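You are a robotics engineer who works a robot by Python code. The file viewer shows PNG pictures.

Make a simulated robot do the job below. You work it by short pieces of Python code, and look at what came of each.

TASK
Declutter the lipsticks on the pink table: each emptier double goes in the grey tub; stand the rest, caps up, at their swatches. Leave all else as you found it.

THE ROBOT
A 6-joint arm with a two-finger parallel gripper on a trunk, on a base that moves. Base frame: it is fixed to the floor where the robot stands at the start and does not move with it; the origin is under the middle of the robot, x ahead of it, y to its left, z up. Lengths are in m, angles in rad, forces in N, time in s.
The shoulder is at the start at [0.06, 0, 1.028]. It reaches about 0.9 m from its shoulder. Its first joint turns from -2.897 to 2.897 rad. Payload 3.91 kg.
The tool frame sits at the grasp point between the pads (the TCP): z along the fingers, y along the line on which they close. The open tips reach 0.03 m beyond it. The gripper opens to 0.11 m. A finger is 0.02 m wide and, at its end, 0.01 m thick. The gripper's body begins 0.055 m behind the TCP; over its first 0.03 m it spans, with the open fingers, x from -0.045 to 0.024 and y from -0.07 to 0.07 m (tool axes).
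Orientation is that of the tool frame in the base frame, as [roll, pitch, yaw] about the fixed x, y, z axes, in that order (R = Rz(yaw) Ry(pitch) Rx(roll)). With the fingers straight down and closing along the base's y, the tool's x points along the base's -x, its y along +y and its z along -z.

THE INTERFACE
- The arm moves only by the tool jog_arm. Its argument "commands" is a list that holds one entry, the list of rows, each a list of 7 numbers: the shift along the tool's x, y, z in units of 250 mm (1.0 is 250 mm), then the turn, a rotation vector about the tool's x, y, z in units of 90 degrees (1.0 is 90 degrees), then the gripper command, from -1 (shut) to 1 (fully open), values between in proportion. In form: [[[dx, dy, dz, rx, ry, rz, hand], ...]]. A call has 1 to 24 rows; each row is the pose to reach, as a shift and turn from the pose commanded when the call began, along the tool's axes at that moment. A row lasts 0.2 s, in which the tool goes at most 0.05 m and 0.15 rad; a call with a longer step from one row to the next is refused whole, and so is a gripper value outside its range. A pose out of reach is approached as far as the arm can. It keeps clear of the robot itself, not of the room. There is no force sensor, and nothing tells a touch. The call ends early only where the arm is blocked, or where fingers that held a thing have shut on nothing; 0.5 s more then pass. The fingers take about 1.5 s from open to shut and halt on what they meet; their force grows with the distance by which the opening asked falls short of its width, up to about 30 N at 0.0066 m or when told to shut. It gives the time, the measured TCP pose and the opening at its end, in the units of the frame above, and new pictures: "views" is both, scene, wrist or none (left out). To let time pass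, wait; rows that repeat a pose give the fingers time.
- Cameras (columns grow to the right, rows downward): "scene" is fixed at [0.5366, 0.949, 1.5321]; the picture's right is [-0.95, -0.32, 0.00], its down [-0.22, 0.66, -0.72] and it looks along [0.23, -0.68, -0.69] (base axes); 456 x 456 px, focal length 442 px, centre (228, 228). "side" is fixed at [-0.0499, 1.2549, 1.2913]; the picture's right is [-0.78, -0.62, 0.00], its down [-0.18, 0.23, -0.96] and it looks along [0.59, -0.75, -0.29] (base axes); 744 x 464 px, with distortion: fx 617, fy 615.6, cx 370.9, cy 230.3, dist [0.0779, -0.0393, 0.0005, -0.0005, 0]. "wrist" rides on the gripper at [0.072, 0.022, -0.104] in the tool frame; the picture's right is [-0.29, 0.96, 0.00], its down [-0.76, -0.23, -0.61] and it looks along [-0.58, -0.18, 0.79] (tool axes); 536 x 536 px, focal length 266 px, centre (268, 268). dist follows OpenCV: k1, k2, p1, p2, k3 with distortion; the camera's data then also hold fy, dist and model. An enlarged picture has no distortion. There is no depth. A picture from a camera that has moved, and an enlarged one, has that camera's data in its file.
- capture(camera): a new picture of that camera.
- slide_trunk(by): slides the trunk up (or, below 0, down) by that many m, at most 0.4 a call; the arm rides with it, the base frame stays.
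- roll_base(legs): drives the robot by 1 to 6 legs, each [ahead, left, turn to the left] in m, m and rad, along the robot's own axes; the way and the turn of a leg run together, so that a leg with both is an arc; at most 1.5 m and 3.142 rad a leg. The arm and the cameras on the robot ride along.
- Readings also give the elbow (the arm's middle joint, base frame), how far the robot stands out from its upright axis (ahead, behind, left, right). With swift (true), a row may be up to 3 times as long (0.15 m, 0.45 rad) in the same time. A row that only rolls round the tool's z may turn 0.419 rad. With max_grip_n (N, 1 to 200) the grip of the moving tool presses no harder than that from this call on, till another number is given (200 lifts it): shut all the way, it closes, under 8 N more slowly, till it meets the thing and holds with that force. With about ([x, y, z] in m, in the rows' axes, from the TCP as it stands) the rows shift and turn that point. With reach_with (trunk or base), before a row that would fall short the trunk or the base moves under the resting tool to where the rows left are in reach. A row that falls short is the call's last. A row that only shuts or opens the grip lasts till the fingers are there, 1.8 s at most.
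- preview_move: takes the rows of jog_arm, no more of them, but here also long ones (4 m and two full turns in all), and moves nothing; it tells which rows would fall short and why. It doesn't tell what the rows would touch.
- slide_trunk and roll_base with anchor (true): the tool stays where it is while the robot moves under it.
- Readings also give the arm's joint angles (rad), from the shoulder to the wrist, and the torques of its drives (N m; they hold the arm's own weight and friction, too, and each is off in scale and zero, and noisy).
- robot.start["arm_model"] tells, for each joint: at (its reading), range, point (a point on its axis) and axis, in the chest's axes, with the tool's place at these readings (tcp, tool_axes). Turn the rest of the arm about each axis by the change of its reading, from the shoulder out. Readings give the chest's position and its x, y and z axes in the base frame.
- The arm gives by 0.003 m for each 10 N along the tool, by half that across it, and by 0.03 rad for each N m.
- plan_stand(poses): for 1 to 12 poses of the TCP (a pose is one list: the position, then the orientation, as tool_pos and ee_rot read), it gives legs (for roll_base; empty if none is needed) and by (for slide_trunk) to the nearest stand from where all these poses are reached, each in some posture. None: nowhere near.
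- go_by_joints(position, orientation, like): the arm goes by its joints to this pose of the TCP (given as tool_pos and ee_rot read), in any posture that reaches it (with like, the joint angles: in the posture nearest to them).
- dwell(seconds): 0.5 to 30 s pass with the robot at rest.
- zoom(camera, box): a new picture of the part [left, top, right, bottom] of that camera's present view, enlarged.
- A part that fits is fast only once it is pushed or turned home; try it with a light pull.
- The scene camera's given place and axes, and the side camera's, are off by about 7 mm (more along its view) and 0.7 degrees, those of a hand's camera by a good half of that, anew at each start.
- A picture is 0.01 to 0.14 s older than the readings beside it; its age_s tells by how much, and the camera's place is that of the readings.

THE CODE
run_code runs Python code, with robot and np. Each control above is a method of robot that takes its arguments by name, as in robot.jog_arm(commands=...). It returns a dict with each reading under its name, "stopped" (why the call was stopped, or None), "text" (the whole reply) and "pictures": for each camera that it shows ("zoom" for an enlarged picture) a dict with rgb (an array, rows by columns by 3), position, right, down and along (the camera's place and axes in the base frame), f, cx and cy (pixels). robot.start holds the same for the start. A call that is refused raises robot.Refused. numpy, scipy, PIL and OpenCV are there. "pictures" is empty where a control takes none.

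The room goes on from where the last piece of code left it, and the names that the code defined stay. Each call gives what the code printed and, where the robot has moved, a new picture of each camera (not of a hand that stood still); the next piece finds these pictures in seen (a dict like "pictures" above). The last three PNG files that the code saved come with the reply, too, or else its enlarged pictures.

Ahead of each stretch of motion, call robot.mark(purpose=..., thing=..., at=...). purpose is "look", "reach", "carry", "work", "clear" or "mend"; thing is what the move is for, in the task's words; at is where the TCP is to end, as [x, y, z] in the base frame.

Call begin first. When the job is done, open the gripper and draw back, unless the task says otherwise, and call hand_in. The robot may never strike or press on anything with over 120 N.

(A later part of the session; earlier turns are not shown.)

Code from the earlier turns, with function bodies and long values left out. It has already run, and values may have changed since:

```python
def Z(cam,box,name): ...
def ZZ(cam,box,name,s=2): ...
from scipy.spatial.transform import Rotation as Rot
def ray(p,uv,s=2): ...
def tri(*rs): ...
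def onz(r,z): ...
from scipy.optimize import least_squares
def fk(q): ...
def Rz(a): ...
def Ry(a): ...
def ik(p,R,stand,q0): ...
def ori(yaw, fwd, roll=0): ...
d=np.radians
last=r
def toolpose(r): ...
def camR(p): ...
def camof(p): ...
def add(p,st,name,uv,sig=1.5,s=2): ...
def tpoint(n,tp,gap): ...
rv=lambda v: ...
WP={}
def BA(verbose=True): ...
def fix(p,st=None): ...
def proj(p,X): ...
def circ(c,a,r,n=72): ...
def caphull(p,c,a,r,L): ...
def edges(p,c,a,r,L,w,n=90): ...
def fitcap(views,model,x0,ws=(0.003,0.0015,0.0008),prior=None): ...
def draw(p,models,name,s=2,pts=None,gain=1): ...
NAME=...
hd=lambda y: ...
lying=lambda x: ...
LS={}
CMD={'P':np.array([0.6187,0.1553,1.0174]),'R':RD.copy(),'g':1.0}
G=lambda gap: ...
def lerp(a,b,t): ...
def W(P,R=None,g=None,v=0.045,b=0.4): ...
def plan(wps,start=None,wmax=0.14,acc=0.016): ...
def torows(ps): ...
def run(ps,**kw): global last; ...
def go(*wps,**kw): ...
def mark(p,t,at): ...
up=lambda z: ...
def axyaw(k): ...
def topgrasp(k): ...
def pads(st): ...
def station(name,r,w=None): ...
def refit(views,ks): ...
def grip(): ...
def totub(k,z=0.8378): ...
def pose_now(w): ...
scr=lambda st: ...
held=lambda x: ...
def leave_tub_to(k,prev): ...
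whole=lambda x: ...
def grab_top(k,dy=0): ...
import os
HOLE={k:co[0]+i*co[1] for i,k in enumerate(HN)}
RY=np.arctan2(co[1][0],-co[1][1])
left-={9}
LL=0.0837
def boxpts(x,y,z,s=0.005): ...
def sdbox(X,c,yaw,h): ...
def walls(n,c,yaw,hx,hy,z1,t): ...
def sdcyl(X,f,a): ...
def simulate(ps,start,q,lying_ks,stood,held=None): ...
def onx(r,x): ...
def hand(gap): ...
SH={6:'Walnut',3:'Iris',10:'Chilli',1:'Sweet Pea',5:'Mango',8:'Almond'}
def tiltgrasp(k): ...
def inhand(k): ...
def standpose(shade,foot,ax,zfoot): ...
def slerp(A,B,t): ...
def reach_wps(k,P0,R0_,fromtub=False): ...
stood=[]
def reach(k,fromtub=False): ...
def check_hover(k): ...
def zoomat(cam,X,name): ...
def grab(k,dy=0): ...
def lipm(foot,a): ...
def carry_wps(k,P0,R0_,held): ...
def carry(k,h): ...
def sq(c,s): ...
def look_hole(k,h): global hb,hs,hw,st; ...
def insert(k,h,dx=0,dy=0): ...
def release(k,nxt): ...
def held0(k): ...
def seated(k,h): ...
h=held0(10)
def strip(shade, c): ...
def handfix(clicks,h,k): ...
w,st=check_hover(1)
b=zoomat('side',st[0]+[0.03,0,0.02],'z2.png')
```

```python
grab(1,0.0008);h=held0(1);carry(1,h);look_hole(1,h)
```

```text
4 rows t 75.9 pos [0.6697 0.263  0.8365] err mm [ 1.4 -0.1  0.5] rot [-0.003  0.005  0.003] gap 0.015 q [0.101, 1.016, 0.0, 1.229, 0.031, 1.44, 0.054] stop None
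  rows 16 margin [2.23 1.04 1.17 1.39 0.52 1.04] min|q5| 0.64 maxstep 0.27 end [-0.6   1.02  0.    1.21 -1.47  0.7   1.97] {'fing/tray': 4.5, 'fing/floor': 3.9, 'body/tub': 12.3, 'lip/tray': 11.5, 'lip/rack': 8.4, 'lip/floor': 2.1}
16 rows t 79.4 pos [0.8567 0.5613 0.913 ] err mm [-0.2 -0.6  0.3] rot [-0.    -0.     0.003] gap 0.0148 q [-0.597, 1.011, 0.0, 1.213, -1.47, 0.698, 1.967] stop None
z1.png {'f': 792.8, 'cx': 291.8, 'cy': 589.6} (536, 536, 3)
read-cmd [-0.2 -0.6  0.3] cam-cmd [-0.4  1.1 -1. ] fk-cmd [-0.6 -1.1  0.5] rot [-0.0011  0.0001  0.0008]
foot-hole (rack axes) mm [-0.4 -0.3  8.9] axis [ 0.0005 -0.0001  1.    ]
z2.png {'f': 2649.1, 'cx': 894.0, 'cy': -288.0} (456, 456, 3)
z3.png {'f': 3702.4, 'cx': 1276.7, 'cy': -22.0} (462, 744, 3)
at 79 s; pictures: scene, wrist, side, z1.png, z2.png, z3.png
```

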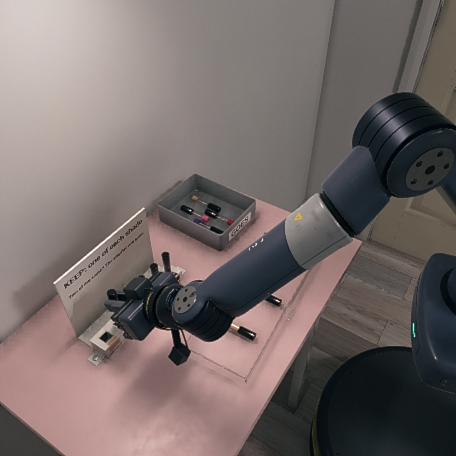

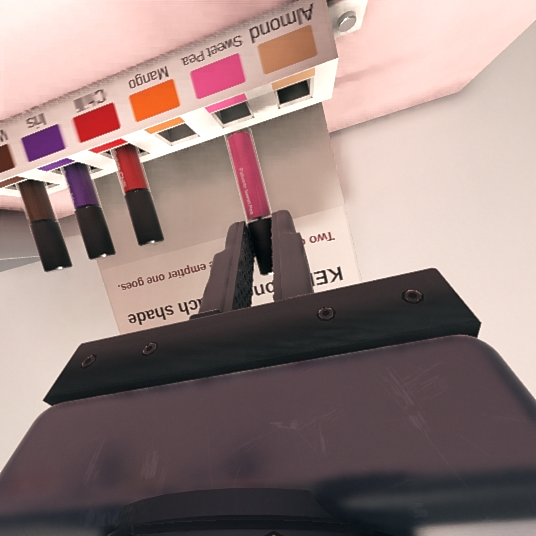

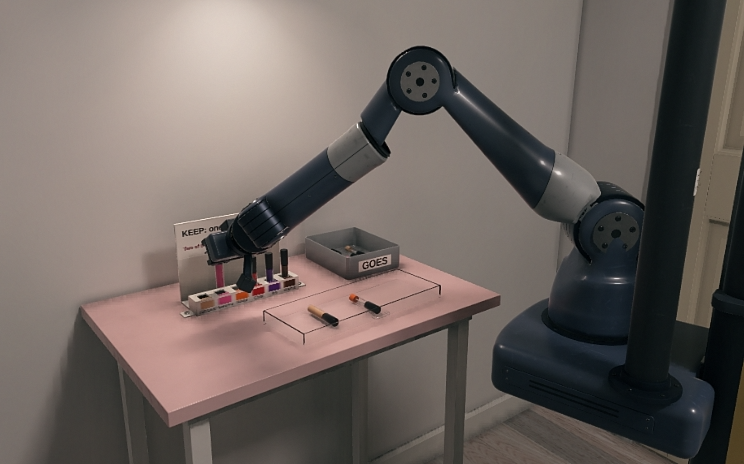

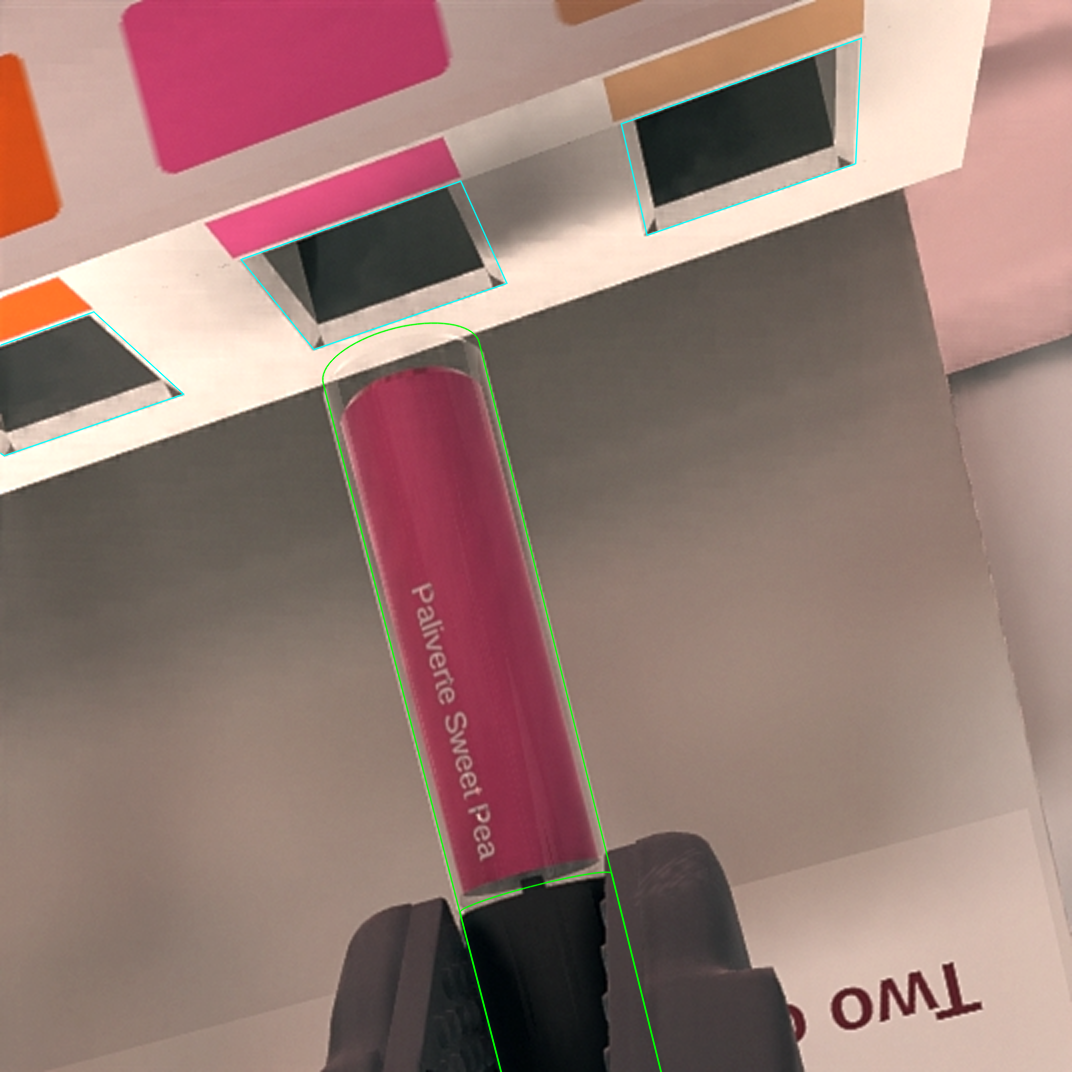

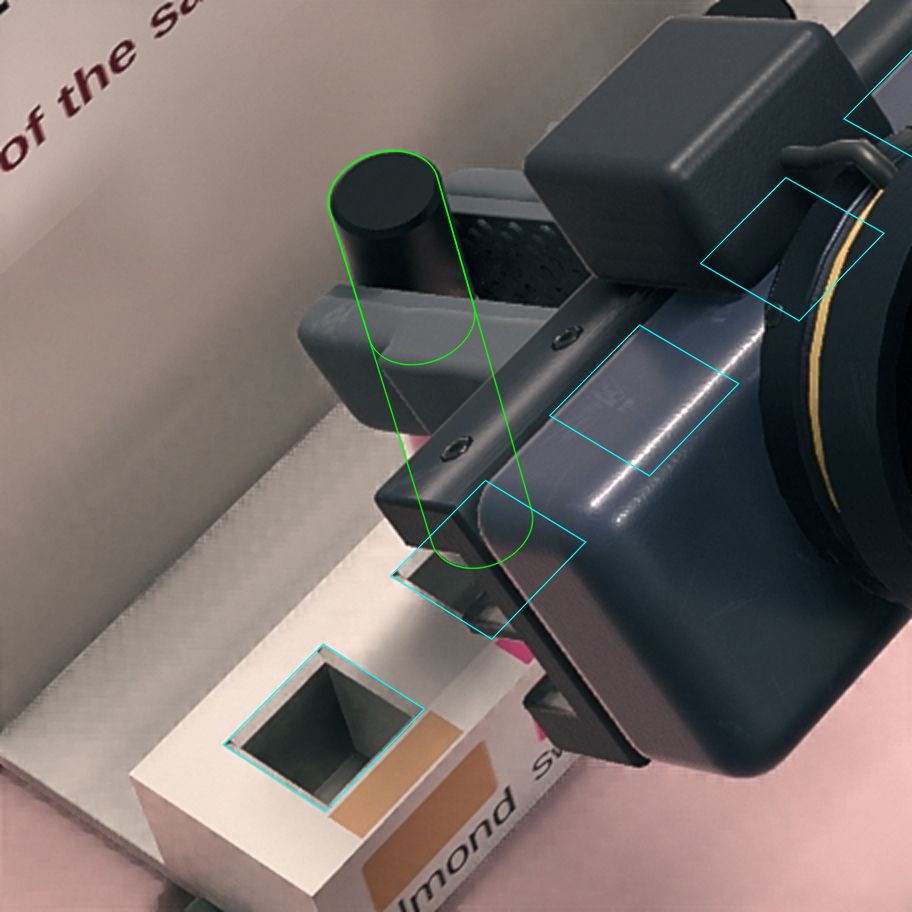

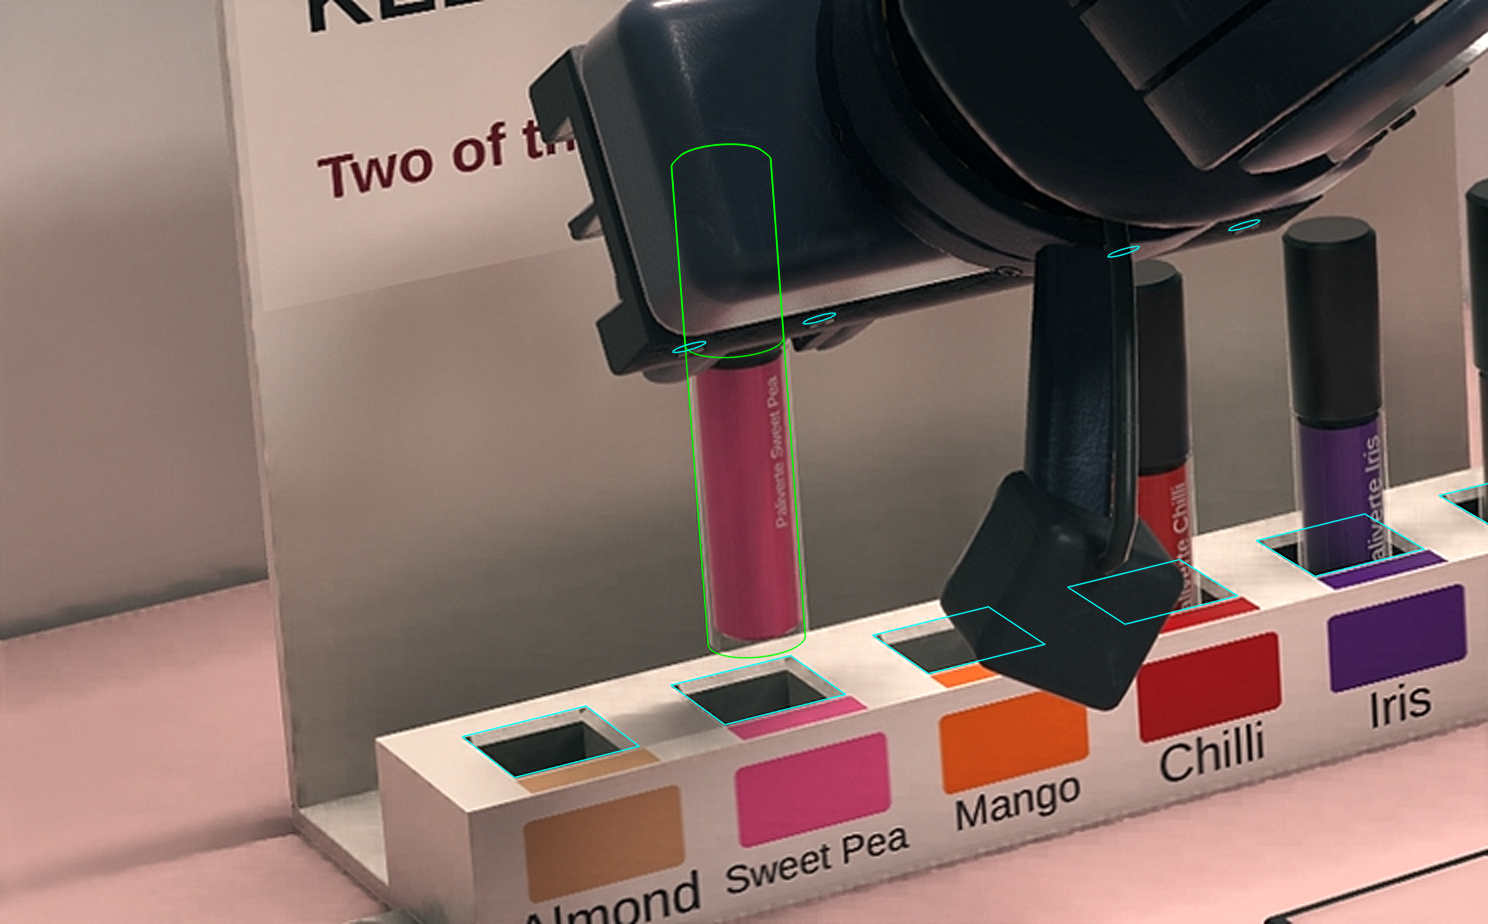

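```python
ZF=0.8038
insert(1,h,0.0007,0.0002);seated(1,h)
release(1,5);reach(5);w,st=check_hover(5)
b=zoomat('side',st[0],'z2.png');draw(fix(b),[lying(LS[5])],'z2.png',pts=pads(st)+scr(st),gain=1.5)
```

```text
5 rows t 80.7 pos [0.8596 0.5636 0.8783] err mm [2.  1.7 0.2] rot [ 0.     0.004 -0.001] gap 0.0148 q [-0.595, 1.079, 0.0, 1.203, -1.536, 0.695, 2.053] stop None
read-cmd [2.  1.7 0.2] cam-cmd [ 0.6  0.7 -0.2] fk-cmd [-0.6 -2.3  0.4] rot [ 0.0006  0.0027 -0.0013]
foot z 0.8038366577594431 [-0.01, -22.55, 0.13, -5.89, -0.67, 0.67, 0.11]
1 rows t 81.5 pos [0.8597 0.5638 0.8783] err mm [2.1 1.9 0.2] rot [-0.     0.006 -0.001] gap 0.0218 q [-0.597, 1.079, 0.0, 1.199, -1.532, 0.695, 2.049] stop None
  rows 12 margin [2.22 0.99 0.54 1.08 1.29 0.63] min|q5| 0.37 maxstep 0.21 end [-0.45  0.61  0.    2.12 -1.78  0.37  2.38] {'fing/L5': 10.8, 'fing/Sweet Pea': 2.6}
12 rows t 84.9 pos [0.6169 0.4014 0.8576] err mm [1.2 0.5 0.2] rot [-0.004 -0.002  0.   ] gap 0.0218 q [-0.454, 0.604, 0.0, 2.117, -1.777, 0.379, 2.37] stop None
z1.png {'f': 528.5, 'cx': 274.0, 'cy': 412.9} (536, 536, 3)
read-cmd [1.2 0.5 0.2] cam-cmd [-0.7  0.4  0.5] fk-cmd [0.3 0.2 1.1] rot [-0.0042 -0.0039  0.0001]
seen - model mm [-1.7225  0.5496] [11] 0.09858773919361563 in tool [ 0.0218 -0.0001  0.0413]
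z2.png {'f': 3698.4, 'cx': 353.5, 'cy': -100.2} (462, 744, 3)
at 85 s; pictures: scene, wrist, side, z3.png, z1.png, z2.png
```

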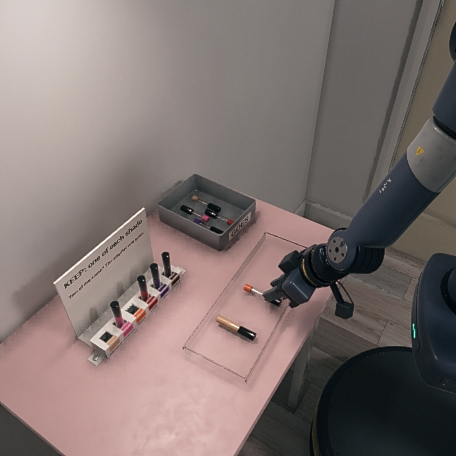

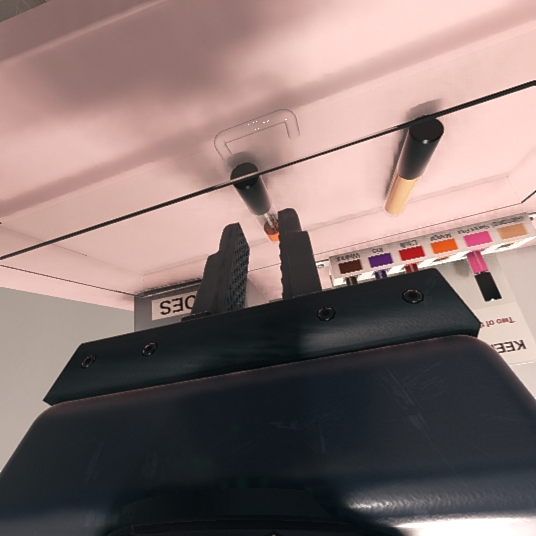

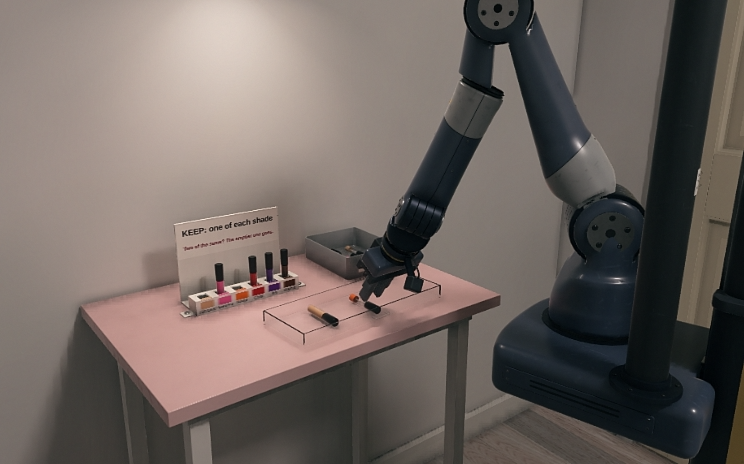

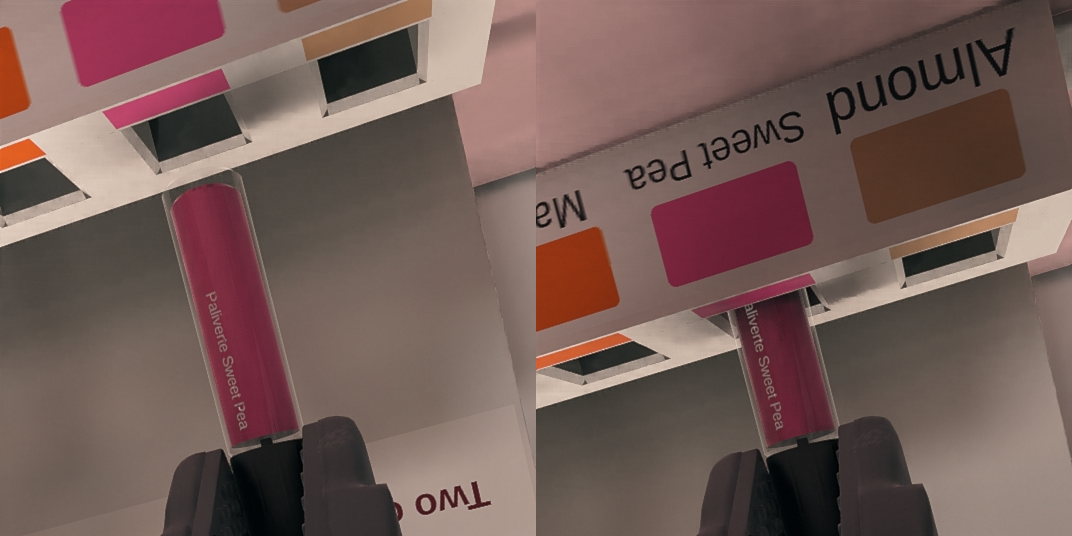

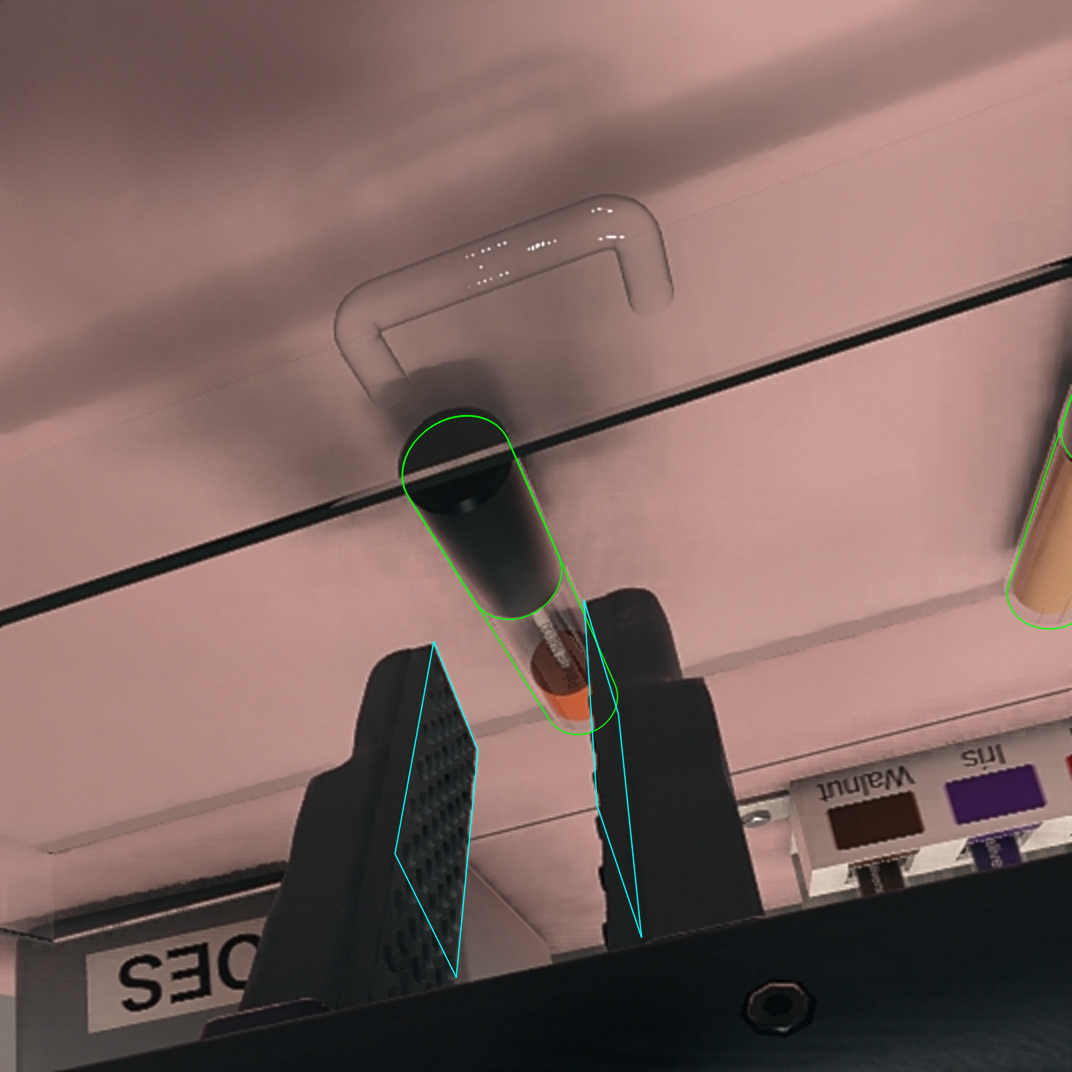

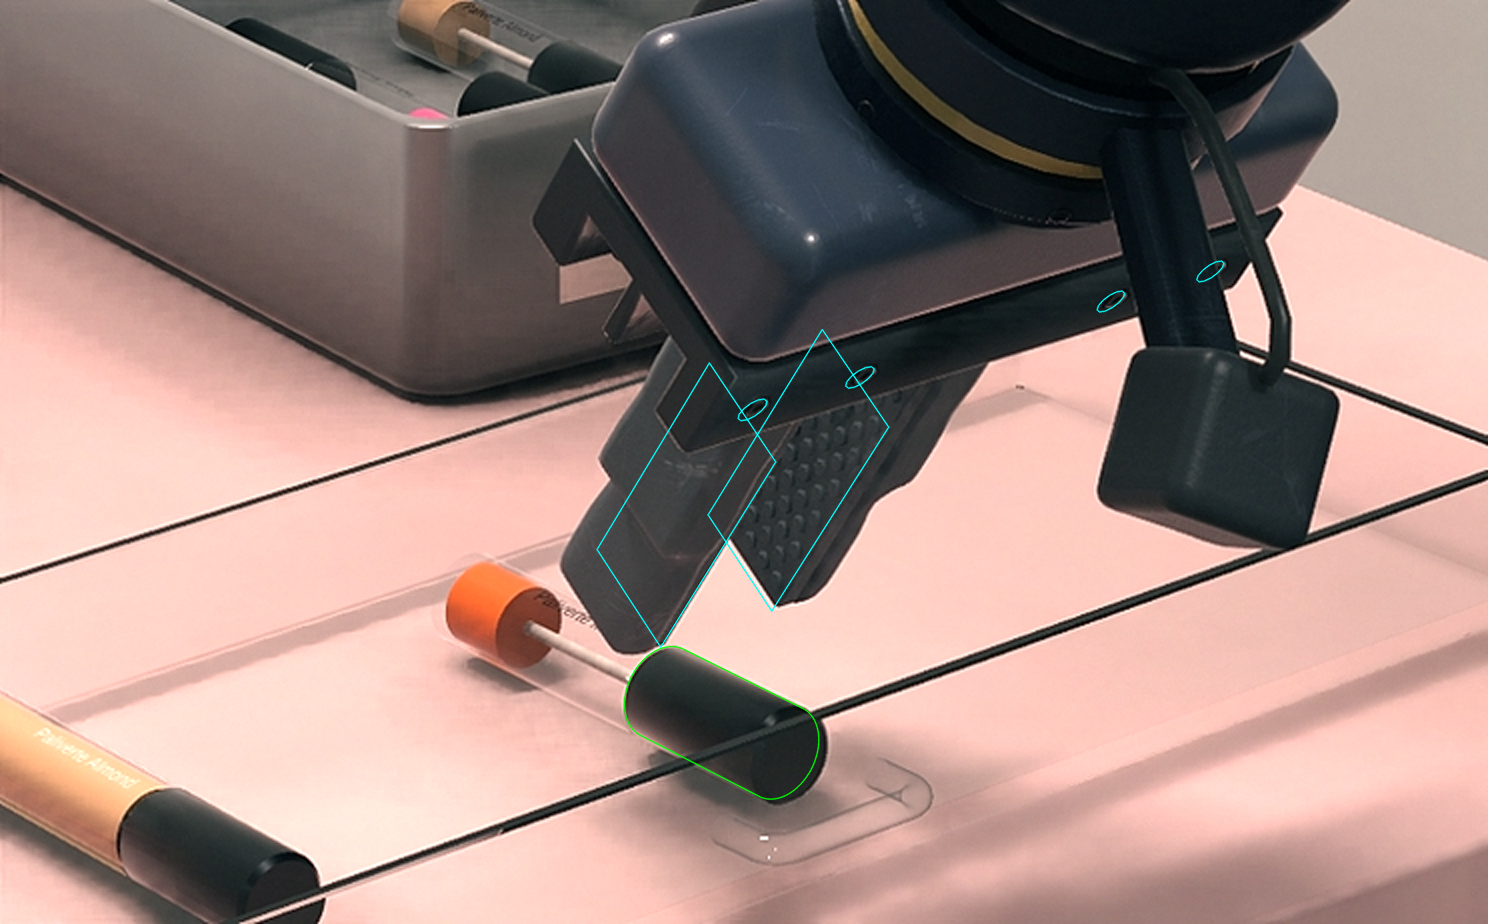

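```python
grab(5);h=held0(5)
def roll_wps(k,P0,R0_,held):
    T,R=standpose(SH[k],*held,0.8294+0.010);V=T+up(0.03)-hd(RY)*0.05;Rm=ori(d(-13),d(45),-np.pi/2)
    return [W(P0+up(0.022),v=0.035),W(P0+up(0.08),slerp(R0_,Rm,0.22)),W(np.r_[(P0[:2]+V[:2])/2,0.945],Rm),W(V,slerp(Rm,R,0.88)),W(T+up(0.012),R,v=0.04),W(T,v=0.025)]
cur=(CMD['P'],CMD['R'],CMD['g']);ps=plan(roll_wps(5,cur[0],cur[1],h),wmax=0.148,acc=0.018)
simulate(ps,cur,np.array(last['joint angles']),left,stood,h)
for a_,b_ in zip([cur]+ps,ps): print(b_[0],round(np.linalg.norm(b_[0]-a_[0]),3),round(Rot.from_matrix(a_[1].T@b_[1]).magnitude(),3))
```

```text
4 rows t 87.1 pos [0.6161 0.4024 0.8351] err mm [ 0.4  1.5 -0.3] rot [-0.002  0.002  0.001] gap 0.0146 q [-0.449, 0.681, 0.0, 2.114, -1.95, 0.393, 2.555] stop None
  rows 25 margin [2.25 1.11 0.54 0.97 1.32 0.51] min|q5| 0.38 maxstep 0.32 end [-0.54  0.94  0.    1.3  -1.42  0.63 -1.24] {'fing/tray': 14.7, 'fing/Chilli': 11.0, 'fing/Sweet Pea': 11.0, 'fing/floor': 4.2, 'lip/rack': 9.4, 'lip/floor': 2.5}
[0.6157 0.4009 0.844 ] 0.009 0.0
[0.6157 0.4009 0.8657] 0.022 0.05
[0.6157 0.4009 0.8884] 0.023 0.136
[0.6177 0.4024 0.9087] 0.021 0.144
[0.6253 0.4081 0.9184] 0.014 0.144
[0.6361 0.4162 0.922 ] 0.014 0.144
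[0.6469 0.4244 0.9254] 0.014 0.144
[0.6578 0.4325 0.9289] 0.014 0.144
[0.6686 0.4406 0.9324] 0.014 0.144
[0.6794 0.4487 0.9357] 0.014 0.144
[0.6901 0.4567 0.9386] 0.014 0.144
[0.7005 0.4646 0.9409] 0.013 0.144
[0.7109 0.4723 0.9428] 0.013 0.144
[0.721  0.4799 0.9441] 0.013 0.144
[0.731  0.4874 0.945 ] 0.012 0.144
[0.7407 0.4947 0.9453] 0.012 0.144
[0.7504 0.502  0.9454] 0.012 0.144
[0.7601 0.5092 0.9455] 0.012 0.144
[0.7698 0.5165 0.9456] 0.012 0.144
[0.7794 0.5237 0.9457] 0.012 0.144
[0.7891 0.531  0.9458] 0.012 0.144
[0.8007 0.537  0.9449] 0.013 0.143
[0.8284 0.532  0.9353] 0.03 0.13
[0.8484 0.5269 0.9244] 0.023 0.078
[0.8485 0.5269 0.9159] 0.009 0.0
at 87 s; pictures: scene, wrist, side
```

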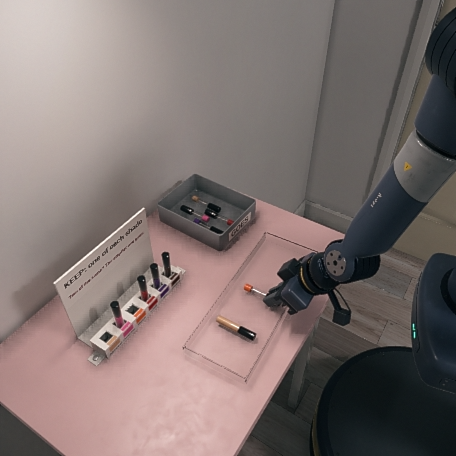

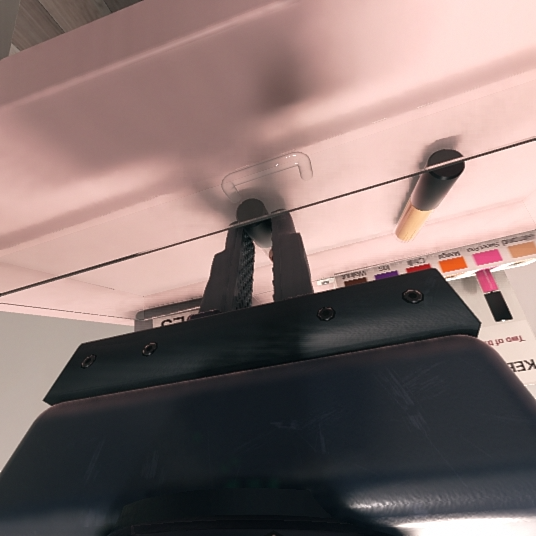

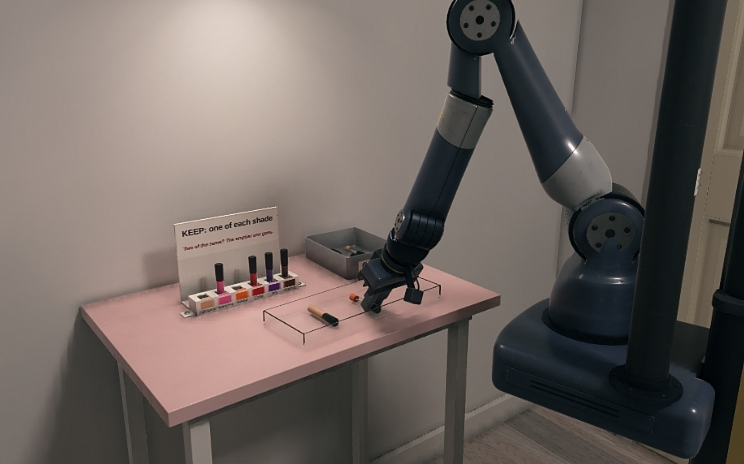

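```python
def roll_wps(k,P0,R0_,held):
    T,R=standpose(SH[k],*held,0.8294+0.011);V=T+up(0.026)-hd(RY)*0.042;Rm=ori(d(-13),d(45),-np.pi/2)
    return [W(P0+up(0.02),v=0.035),W(P0+up(0.078),slerp(R0_,Rm,0.22)),W(np.r_[(P0[:2]+V[:2])/2,0.945],Rm),W(V,slerp(Rm,R,0.87)),W(T+up(0.008),R,v=0.04),W(T,v=0.025)]
def rollcarry(k,h):
    cur=(CMD['P'],CMD['R'],CMD['g']);ps=plan(roll_wps(k,cur[0],cur[1],h),wmax=0.148,acc=0.018);assert len(ps)<=24,len(ps)
    simulate(ps,cur,np.array(last['joint angles']),left,stood,h)
    for P,R,_ in ps:
        X=P+np.vstack([circ(h[0]+h[1]*s,h[1],0.008,10) for s in np.linspace(0,LL,12)])@R.T
        assert min(sdcyl(X,np.r_[HOLE[s][:2],0.803],up(1.)).min() for s in stood)>0.01
    t=robot.preview_move(commands=[torows(ps)])['text'];assert 'every row is in reach' in t,t
    mark('carry',NAME[k]+' lipstick to its swatch',standpose(SH[k],*h,ZF)[0]);run(ps)
rollcarry(5,h)
def look_hole(k,h):
    global hw,hs,hb,st
    hw=ZZ('wrist',[180,150,360,330] if h[1][0]>0 else [170,70,350,250],'z1.png');st=pose_now(hw);f,a=st[0]+st[1]@h[0],st[1]@h[1];H=HOLE[SH[k]]
    print('foot-hole (rack axes) mm',(Rz(-RY)@(f-H)*1000).round(1),'axis',a)
    hs=zoomat('scene',H+up(0.025),'z2.png');hb=zoomat('side',H+up(0.04),'z3.png')
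    ex=[sq(HOLE[s],0.0106) for s in HOLE]
    for p,n in((fix(hw,st),'z1.png'),(fix(hs),'z2.png'),(fix(hb),'z3.png')): draw(p,lipm(f,a),n,pts=ex,gain=1.25)
look_hole(5,h)
```

```text
Traceback (most recent call last):
  File "code48", line 13, in <module>
    rollcarry(5,h)
    ~~~~~~~~~^^^^^
  File "code48", line 6, in rollcarry
    cur=(CMD['P'],CMD['R'],CMD['g']);ps=plan(roll_wps(k,cur[0],cur[1],h),wmax=0.148,acc=0.018);assert len(ps)<=24,len(ps)
                                                                                                      ^^^^^^^^^^^
AssertionError: 25
at 87 s; pictures: none, as the robot has not moved
```

```python
def rollcarry(k,h):
    cur=(CMD['P'],CMD['R'],CMD['g'])
    for acc in(0.018,0.02,0.022,0.025,0.028):
        ps=plan(roll_wps(k,cur[0],cur[1],h),wmax=0.1492,acc=acc)
        if len(ps)<=24: break
    print(acc);assert len(ps)<=24,len(ps)
    simulate(ps,cur,np.array(last['joint angles']),left,stood,h)
    for P,R,_ in ps:
        X=P+np.vstack([circ(h[0]+h[1]*s,h[1],0.008,10) for s in np.linspace(0,LL,12)])@R.T
        assert min(sdcyl(X,np.r_[HOLE[s][:2],0.803],up(1.)).min() for s in stood)>0.01
    t=robot.preview_move(commands=[torows(ps)])['text'];assert 'every row is in reach' in t,t
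    mark('carry',NAME[k]+' lipstick to its swatch',standpose(SH[k],*h,ZF)[0]);run(ps)
def look_hole(k,h):
    global hw,hs,hb,st
    hw=ZZ('wrist',[180,150,360,330] if h[1][0]>0 else [170,70,350,250],'z1.png');st=pose_now(hw);f,a=st[0]+st[1]@h[0],st[1]@h[1];H=HOLE[SH[k]]
    print('foot-hole (rack axes) mm',(Rz(-RY)@(f-H)*1000).round(1),'axis',a)
    hs=zoomat('scene',H+up(0.025),'z2.png');hb=zoomat('side',H+up(0.04),'z3.png')
    ex=[sq(HOLE[s],0.0106) for s in HOLE]
    for p,n in((fix(hw,st),'z1.png'),(fix(hs),'z2.png'),(fix(hb),'z3.png')): draw(p,lipm(f,a),n,pts=ex,gain=1.25)
rollcarry(5,h);look_hole(5,h)
```

```text
0.02
  rows 24 margin [2.26 1.12 0.54 0.98 1.32 0.52] min|q5| 0.38 maxstep 0.34 end [-0.54  0.94  0.    1.3  -1.41  0.63 -1.24] {'fing/Chilli': 11.3, 'fing/Sweet Pea': 11.3, 'fing/floor': 4.7, 'lip/rack': 10.4, 'lip/floor': 2.9}
24 rows t 93.1 pos [0.8496 0.5281 0.9165] err mm [ 1.1  1.2 -0.4] rot [-0.002 -0.003  0.002] gap 0.0146 q [-0.541, 0.941, 0.0, 1.3, -1.421, 0.63, -1.234] stop None
z1.png {'f': 792.8, 'cx': 262.0, 'cy': 351.4} (536, 536, 3)
read-cmd [ 1.1  1.2 -0.4] cam-cmd [-0.   0.8 -0.4] fk-cmd [ 0.  -0.3  1.2] rot [-0.0015  0.0008 -0.0003]
foot-hole (rack axes) mm [ 0.4  0.6 11.2] axis [-0.0019  0.0013  1.    ]
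z2.png {'f': 2649.1, 'cx': 816.0, 'cy': -210.0} (456, 456, 3)
z3.png {'f': 3702.4, 'cx': 1176.3, 'cy': 1.8} (462, 744, 3)
at 93 s; pictures: scene, wrist, side, z1.png, z2.png, z3.png
```

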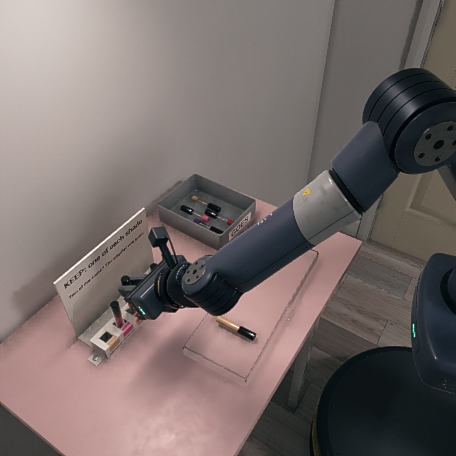

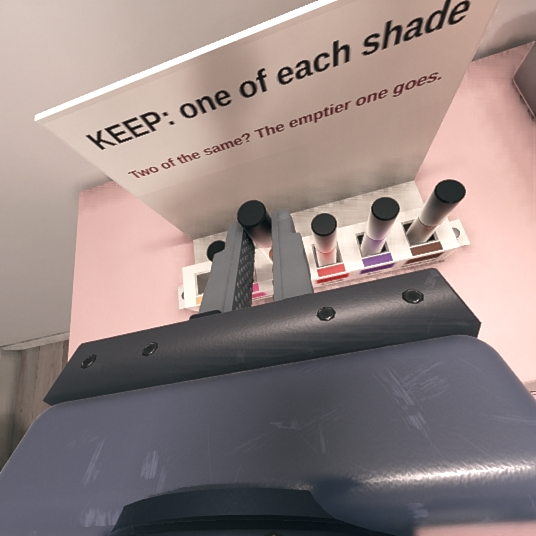

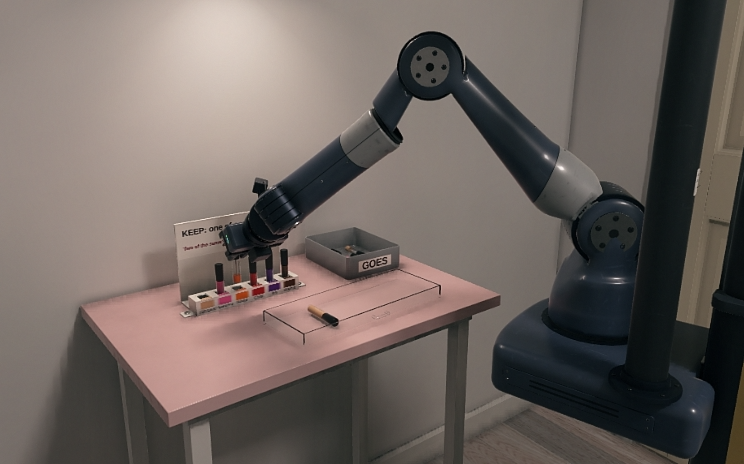

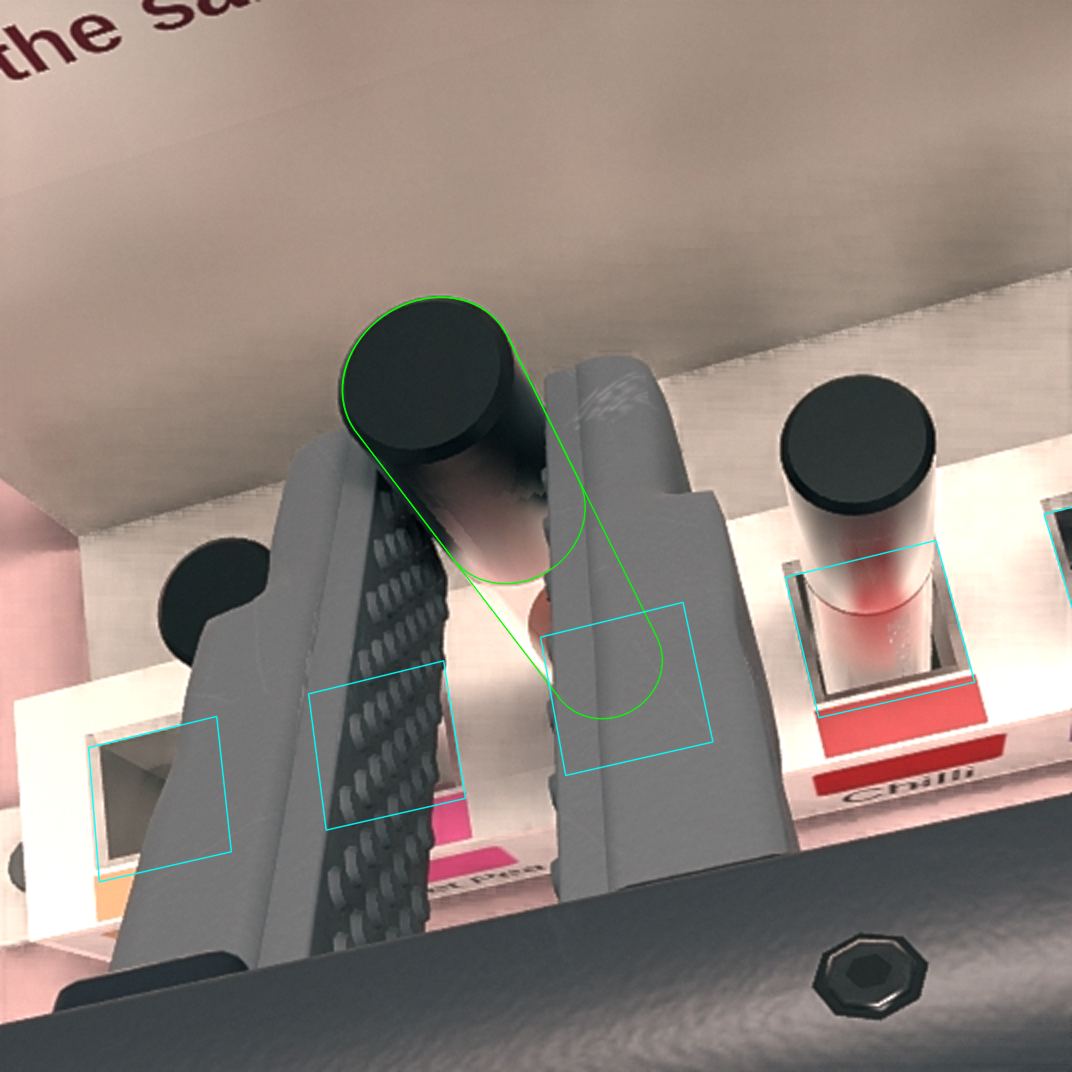

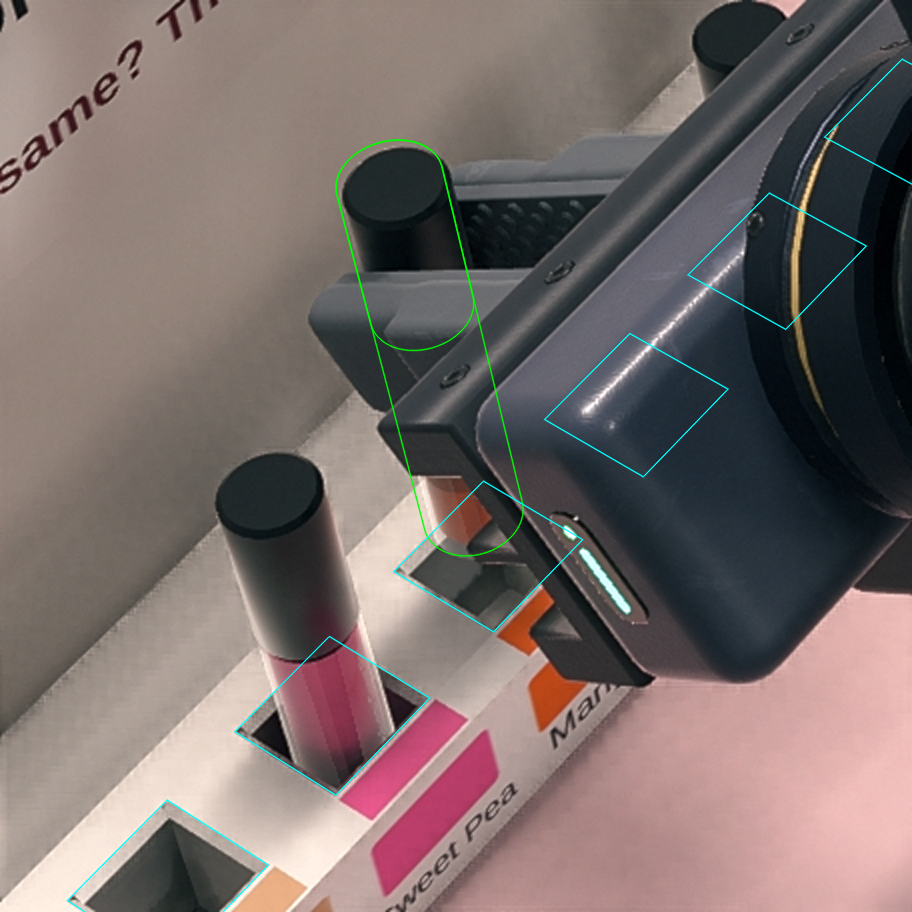

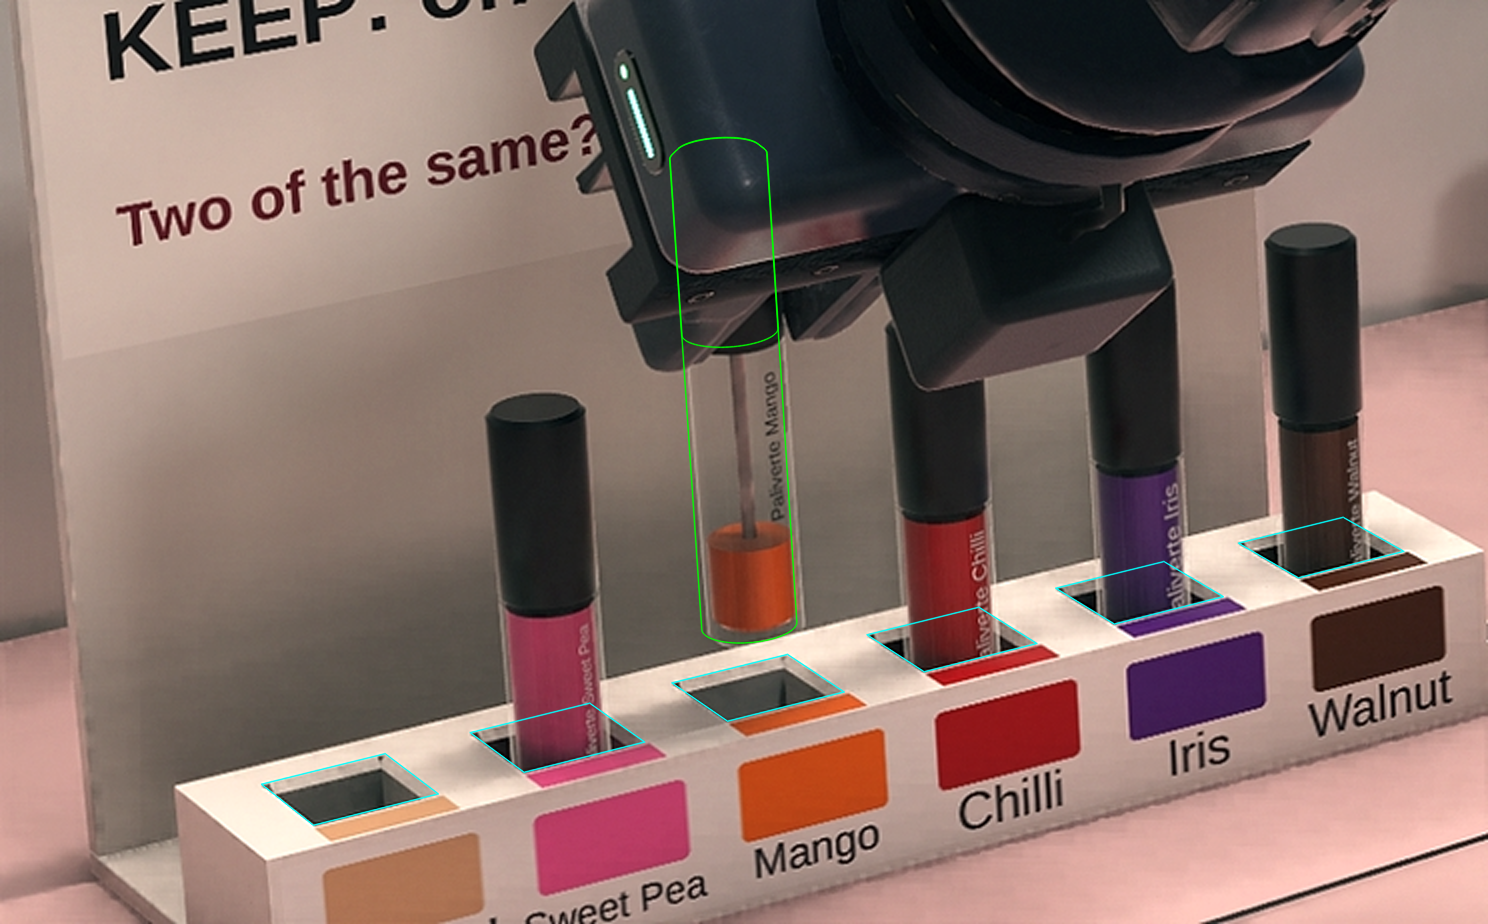

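```python
ZF=0.8043
insert(5,h,0.0009,-0.0003);look_hole(5,h);print(last['joint torques']);os.remove('z1.png');os.remove('z2.png')
```

```text
5 rows t 94.7 pos [0.8479 0.5278 0.8802] err mm [-1.4  1.4 -0.6] rot [-0.002 -0.003  0.001] gap 0.0146 q [-0.539, 1.012, 0.0, 1.299, -1.515, 0.623, -1.119] stop None
z1.png {'f': 792.8, 'cx': 262.0, 'cy': 351.4} (536, 536, 3)
read-cmd [-1.4  1.4 -0.6] cam-cmd [-1.1  0.5 -0.8] fk-cmd [-1.  -1.4  0.3] rot [-0.0014 -0.0013 -0.0004]
foot-hole (rack axes) mm [ -0.1  -0.5 -25.4] axis [-0.002   0.0018  1.    ]
z2.png {'f': 2649.1, 'cx': 816.0, 'cy': -210.0} (456, 456, 3)
z3.png {'f': 3702.4, 'cx': 1176.3, 'cy': 1.8} (462, 744, 3)
[0.1, -21.1, 0.27, -5.53, -0.59, 0.76, 0.14]
at 95 s; pictures: scene, wrist, side, z3.png
```

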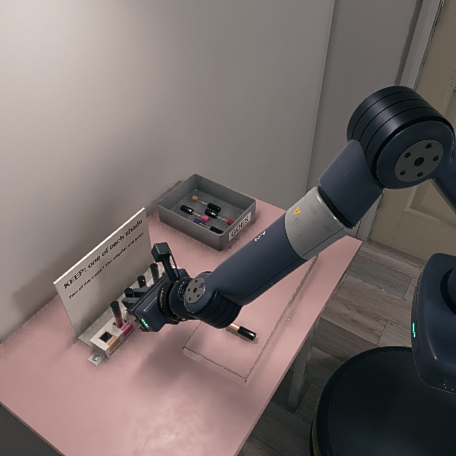

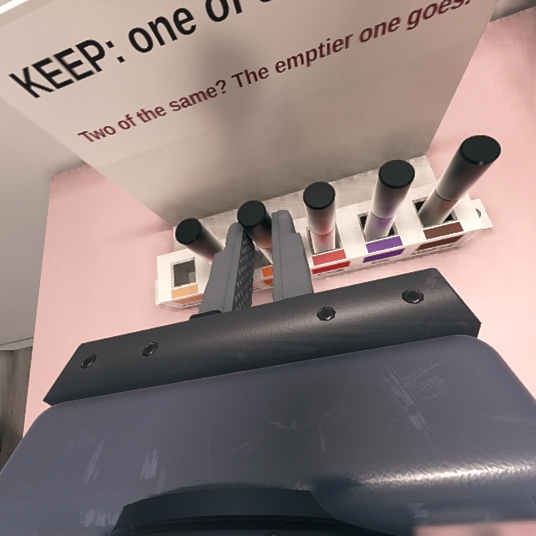

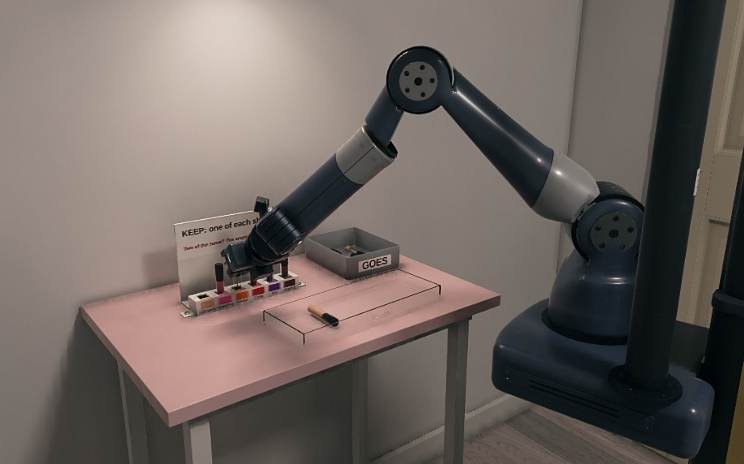

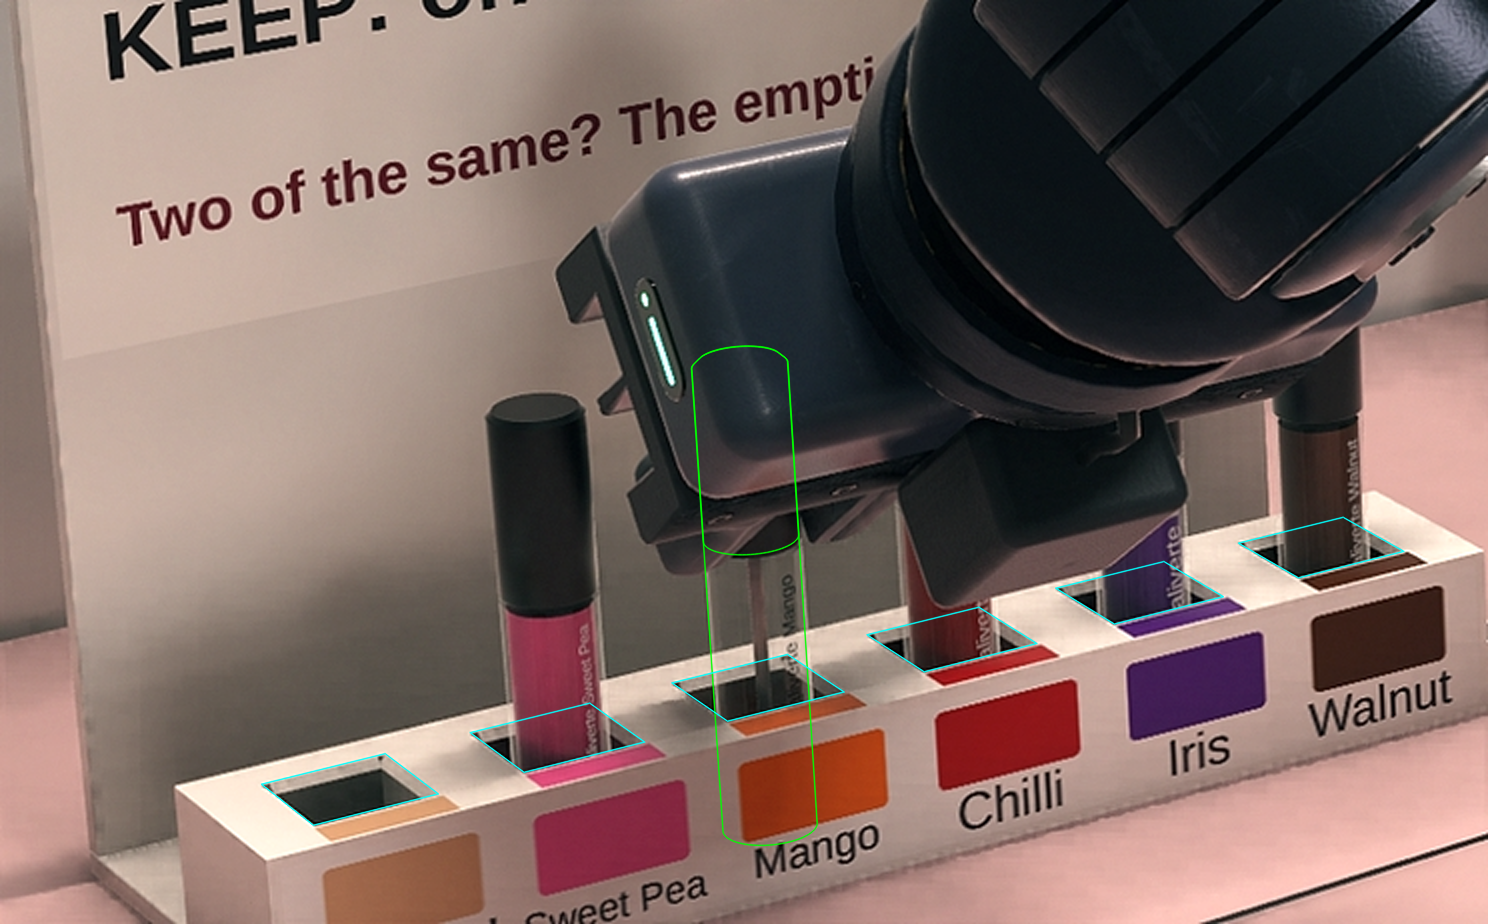

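```python
release(5,8);reach(8);w,st=check_hover(8)
```

```text
1 rows t 95.3 pos [0.8482 0.5276 0.8801] err mm [-1.1  1.2 -0.7] rot [-0.003 -0.002  0.001] gap 0.0216 q [-0.539, 1.012, 0.0, 1.297, -1.513, 0.623, -1.122] stop None
  rows 10 margin [2.22 1.06 0.76 1.36 1.36 1.64] min|q5| 0.46 maxstep 0.12 end [-0.64  0.7   0.    1.89 -1.32  0.46 -1.09] {'fing/L8': 10.8, 'fing/Chilli': 6.5, 'fing/Sweet Pea': 7.1, 'fing/Mango': 2.5}
10 rows t 97.6 pos [0.6423 0.492  0.8573] err mm [-0.2  0.  -0.1] rot [-0.002  0.002  0.   ] gap 0.0216 q [-0.642, 0.691, 0.0, 1.894, -1.312, 0.463, -1.105] stop None
z1.png {'f': 528.5, 'cx': 274.0, 'cy': 412.9} (536, 536, 3)
read-cmd [-0.2  0.  -0.1] cam-cmd [-0.6 -1.6  0.8] fk-cmd [-0.1 -1.2  1.5] rot [-0.0018  0.0041  0.0016]
seen - model mm [ 1.0548 -0.737 ] [51] 0.062334043648952064 in tool [-0.0189 -0.0005  0.0434]
at 98 s; pictures: scene, wrist, side, z1.png
```

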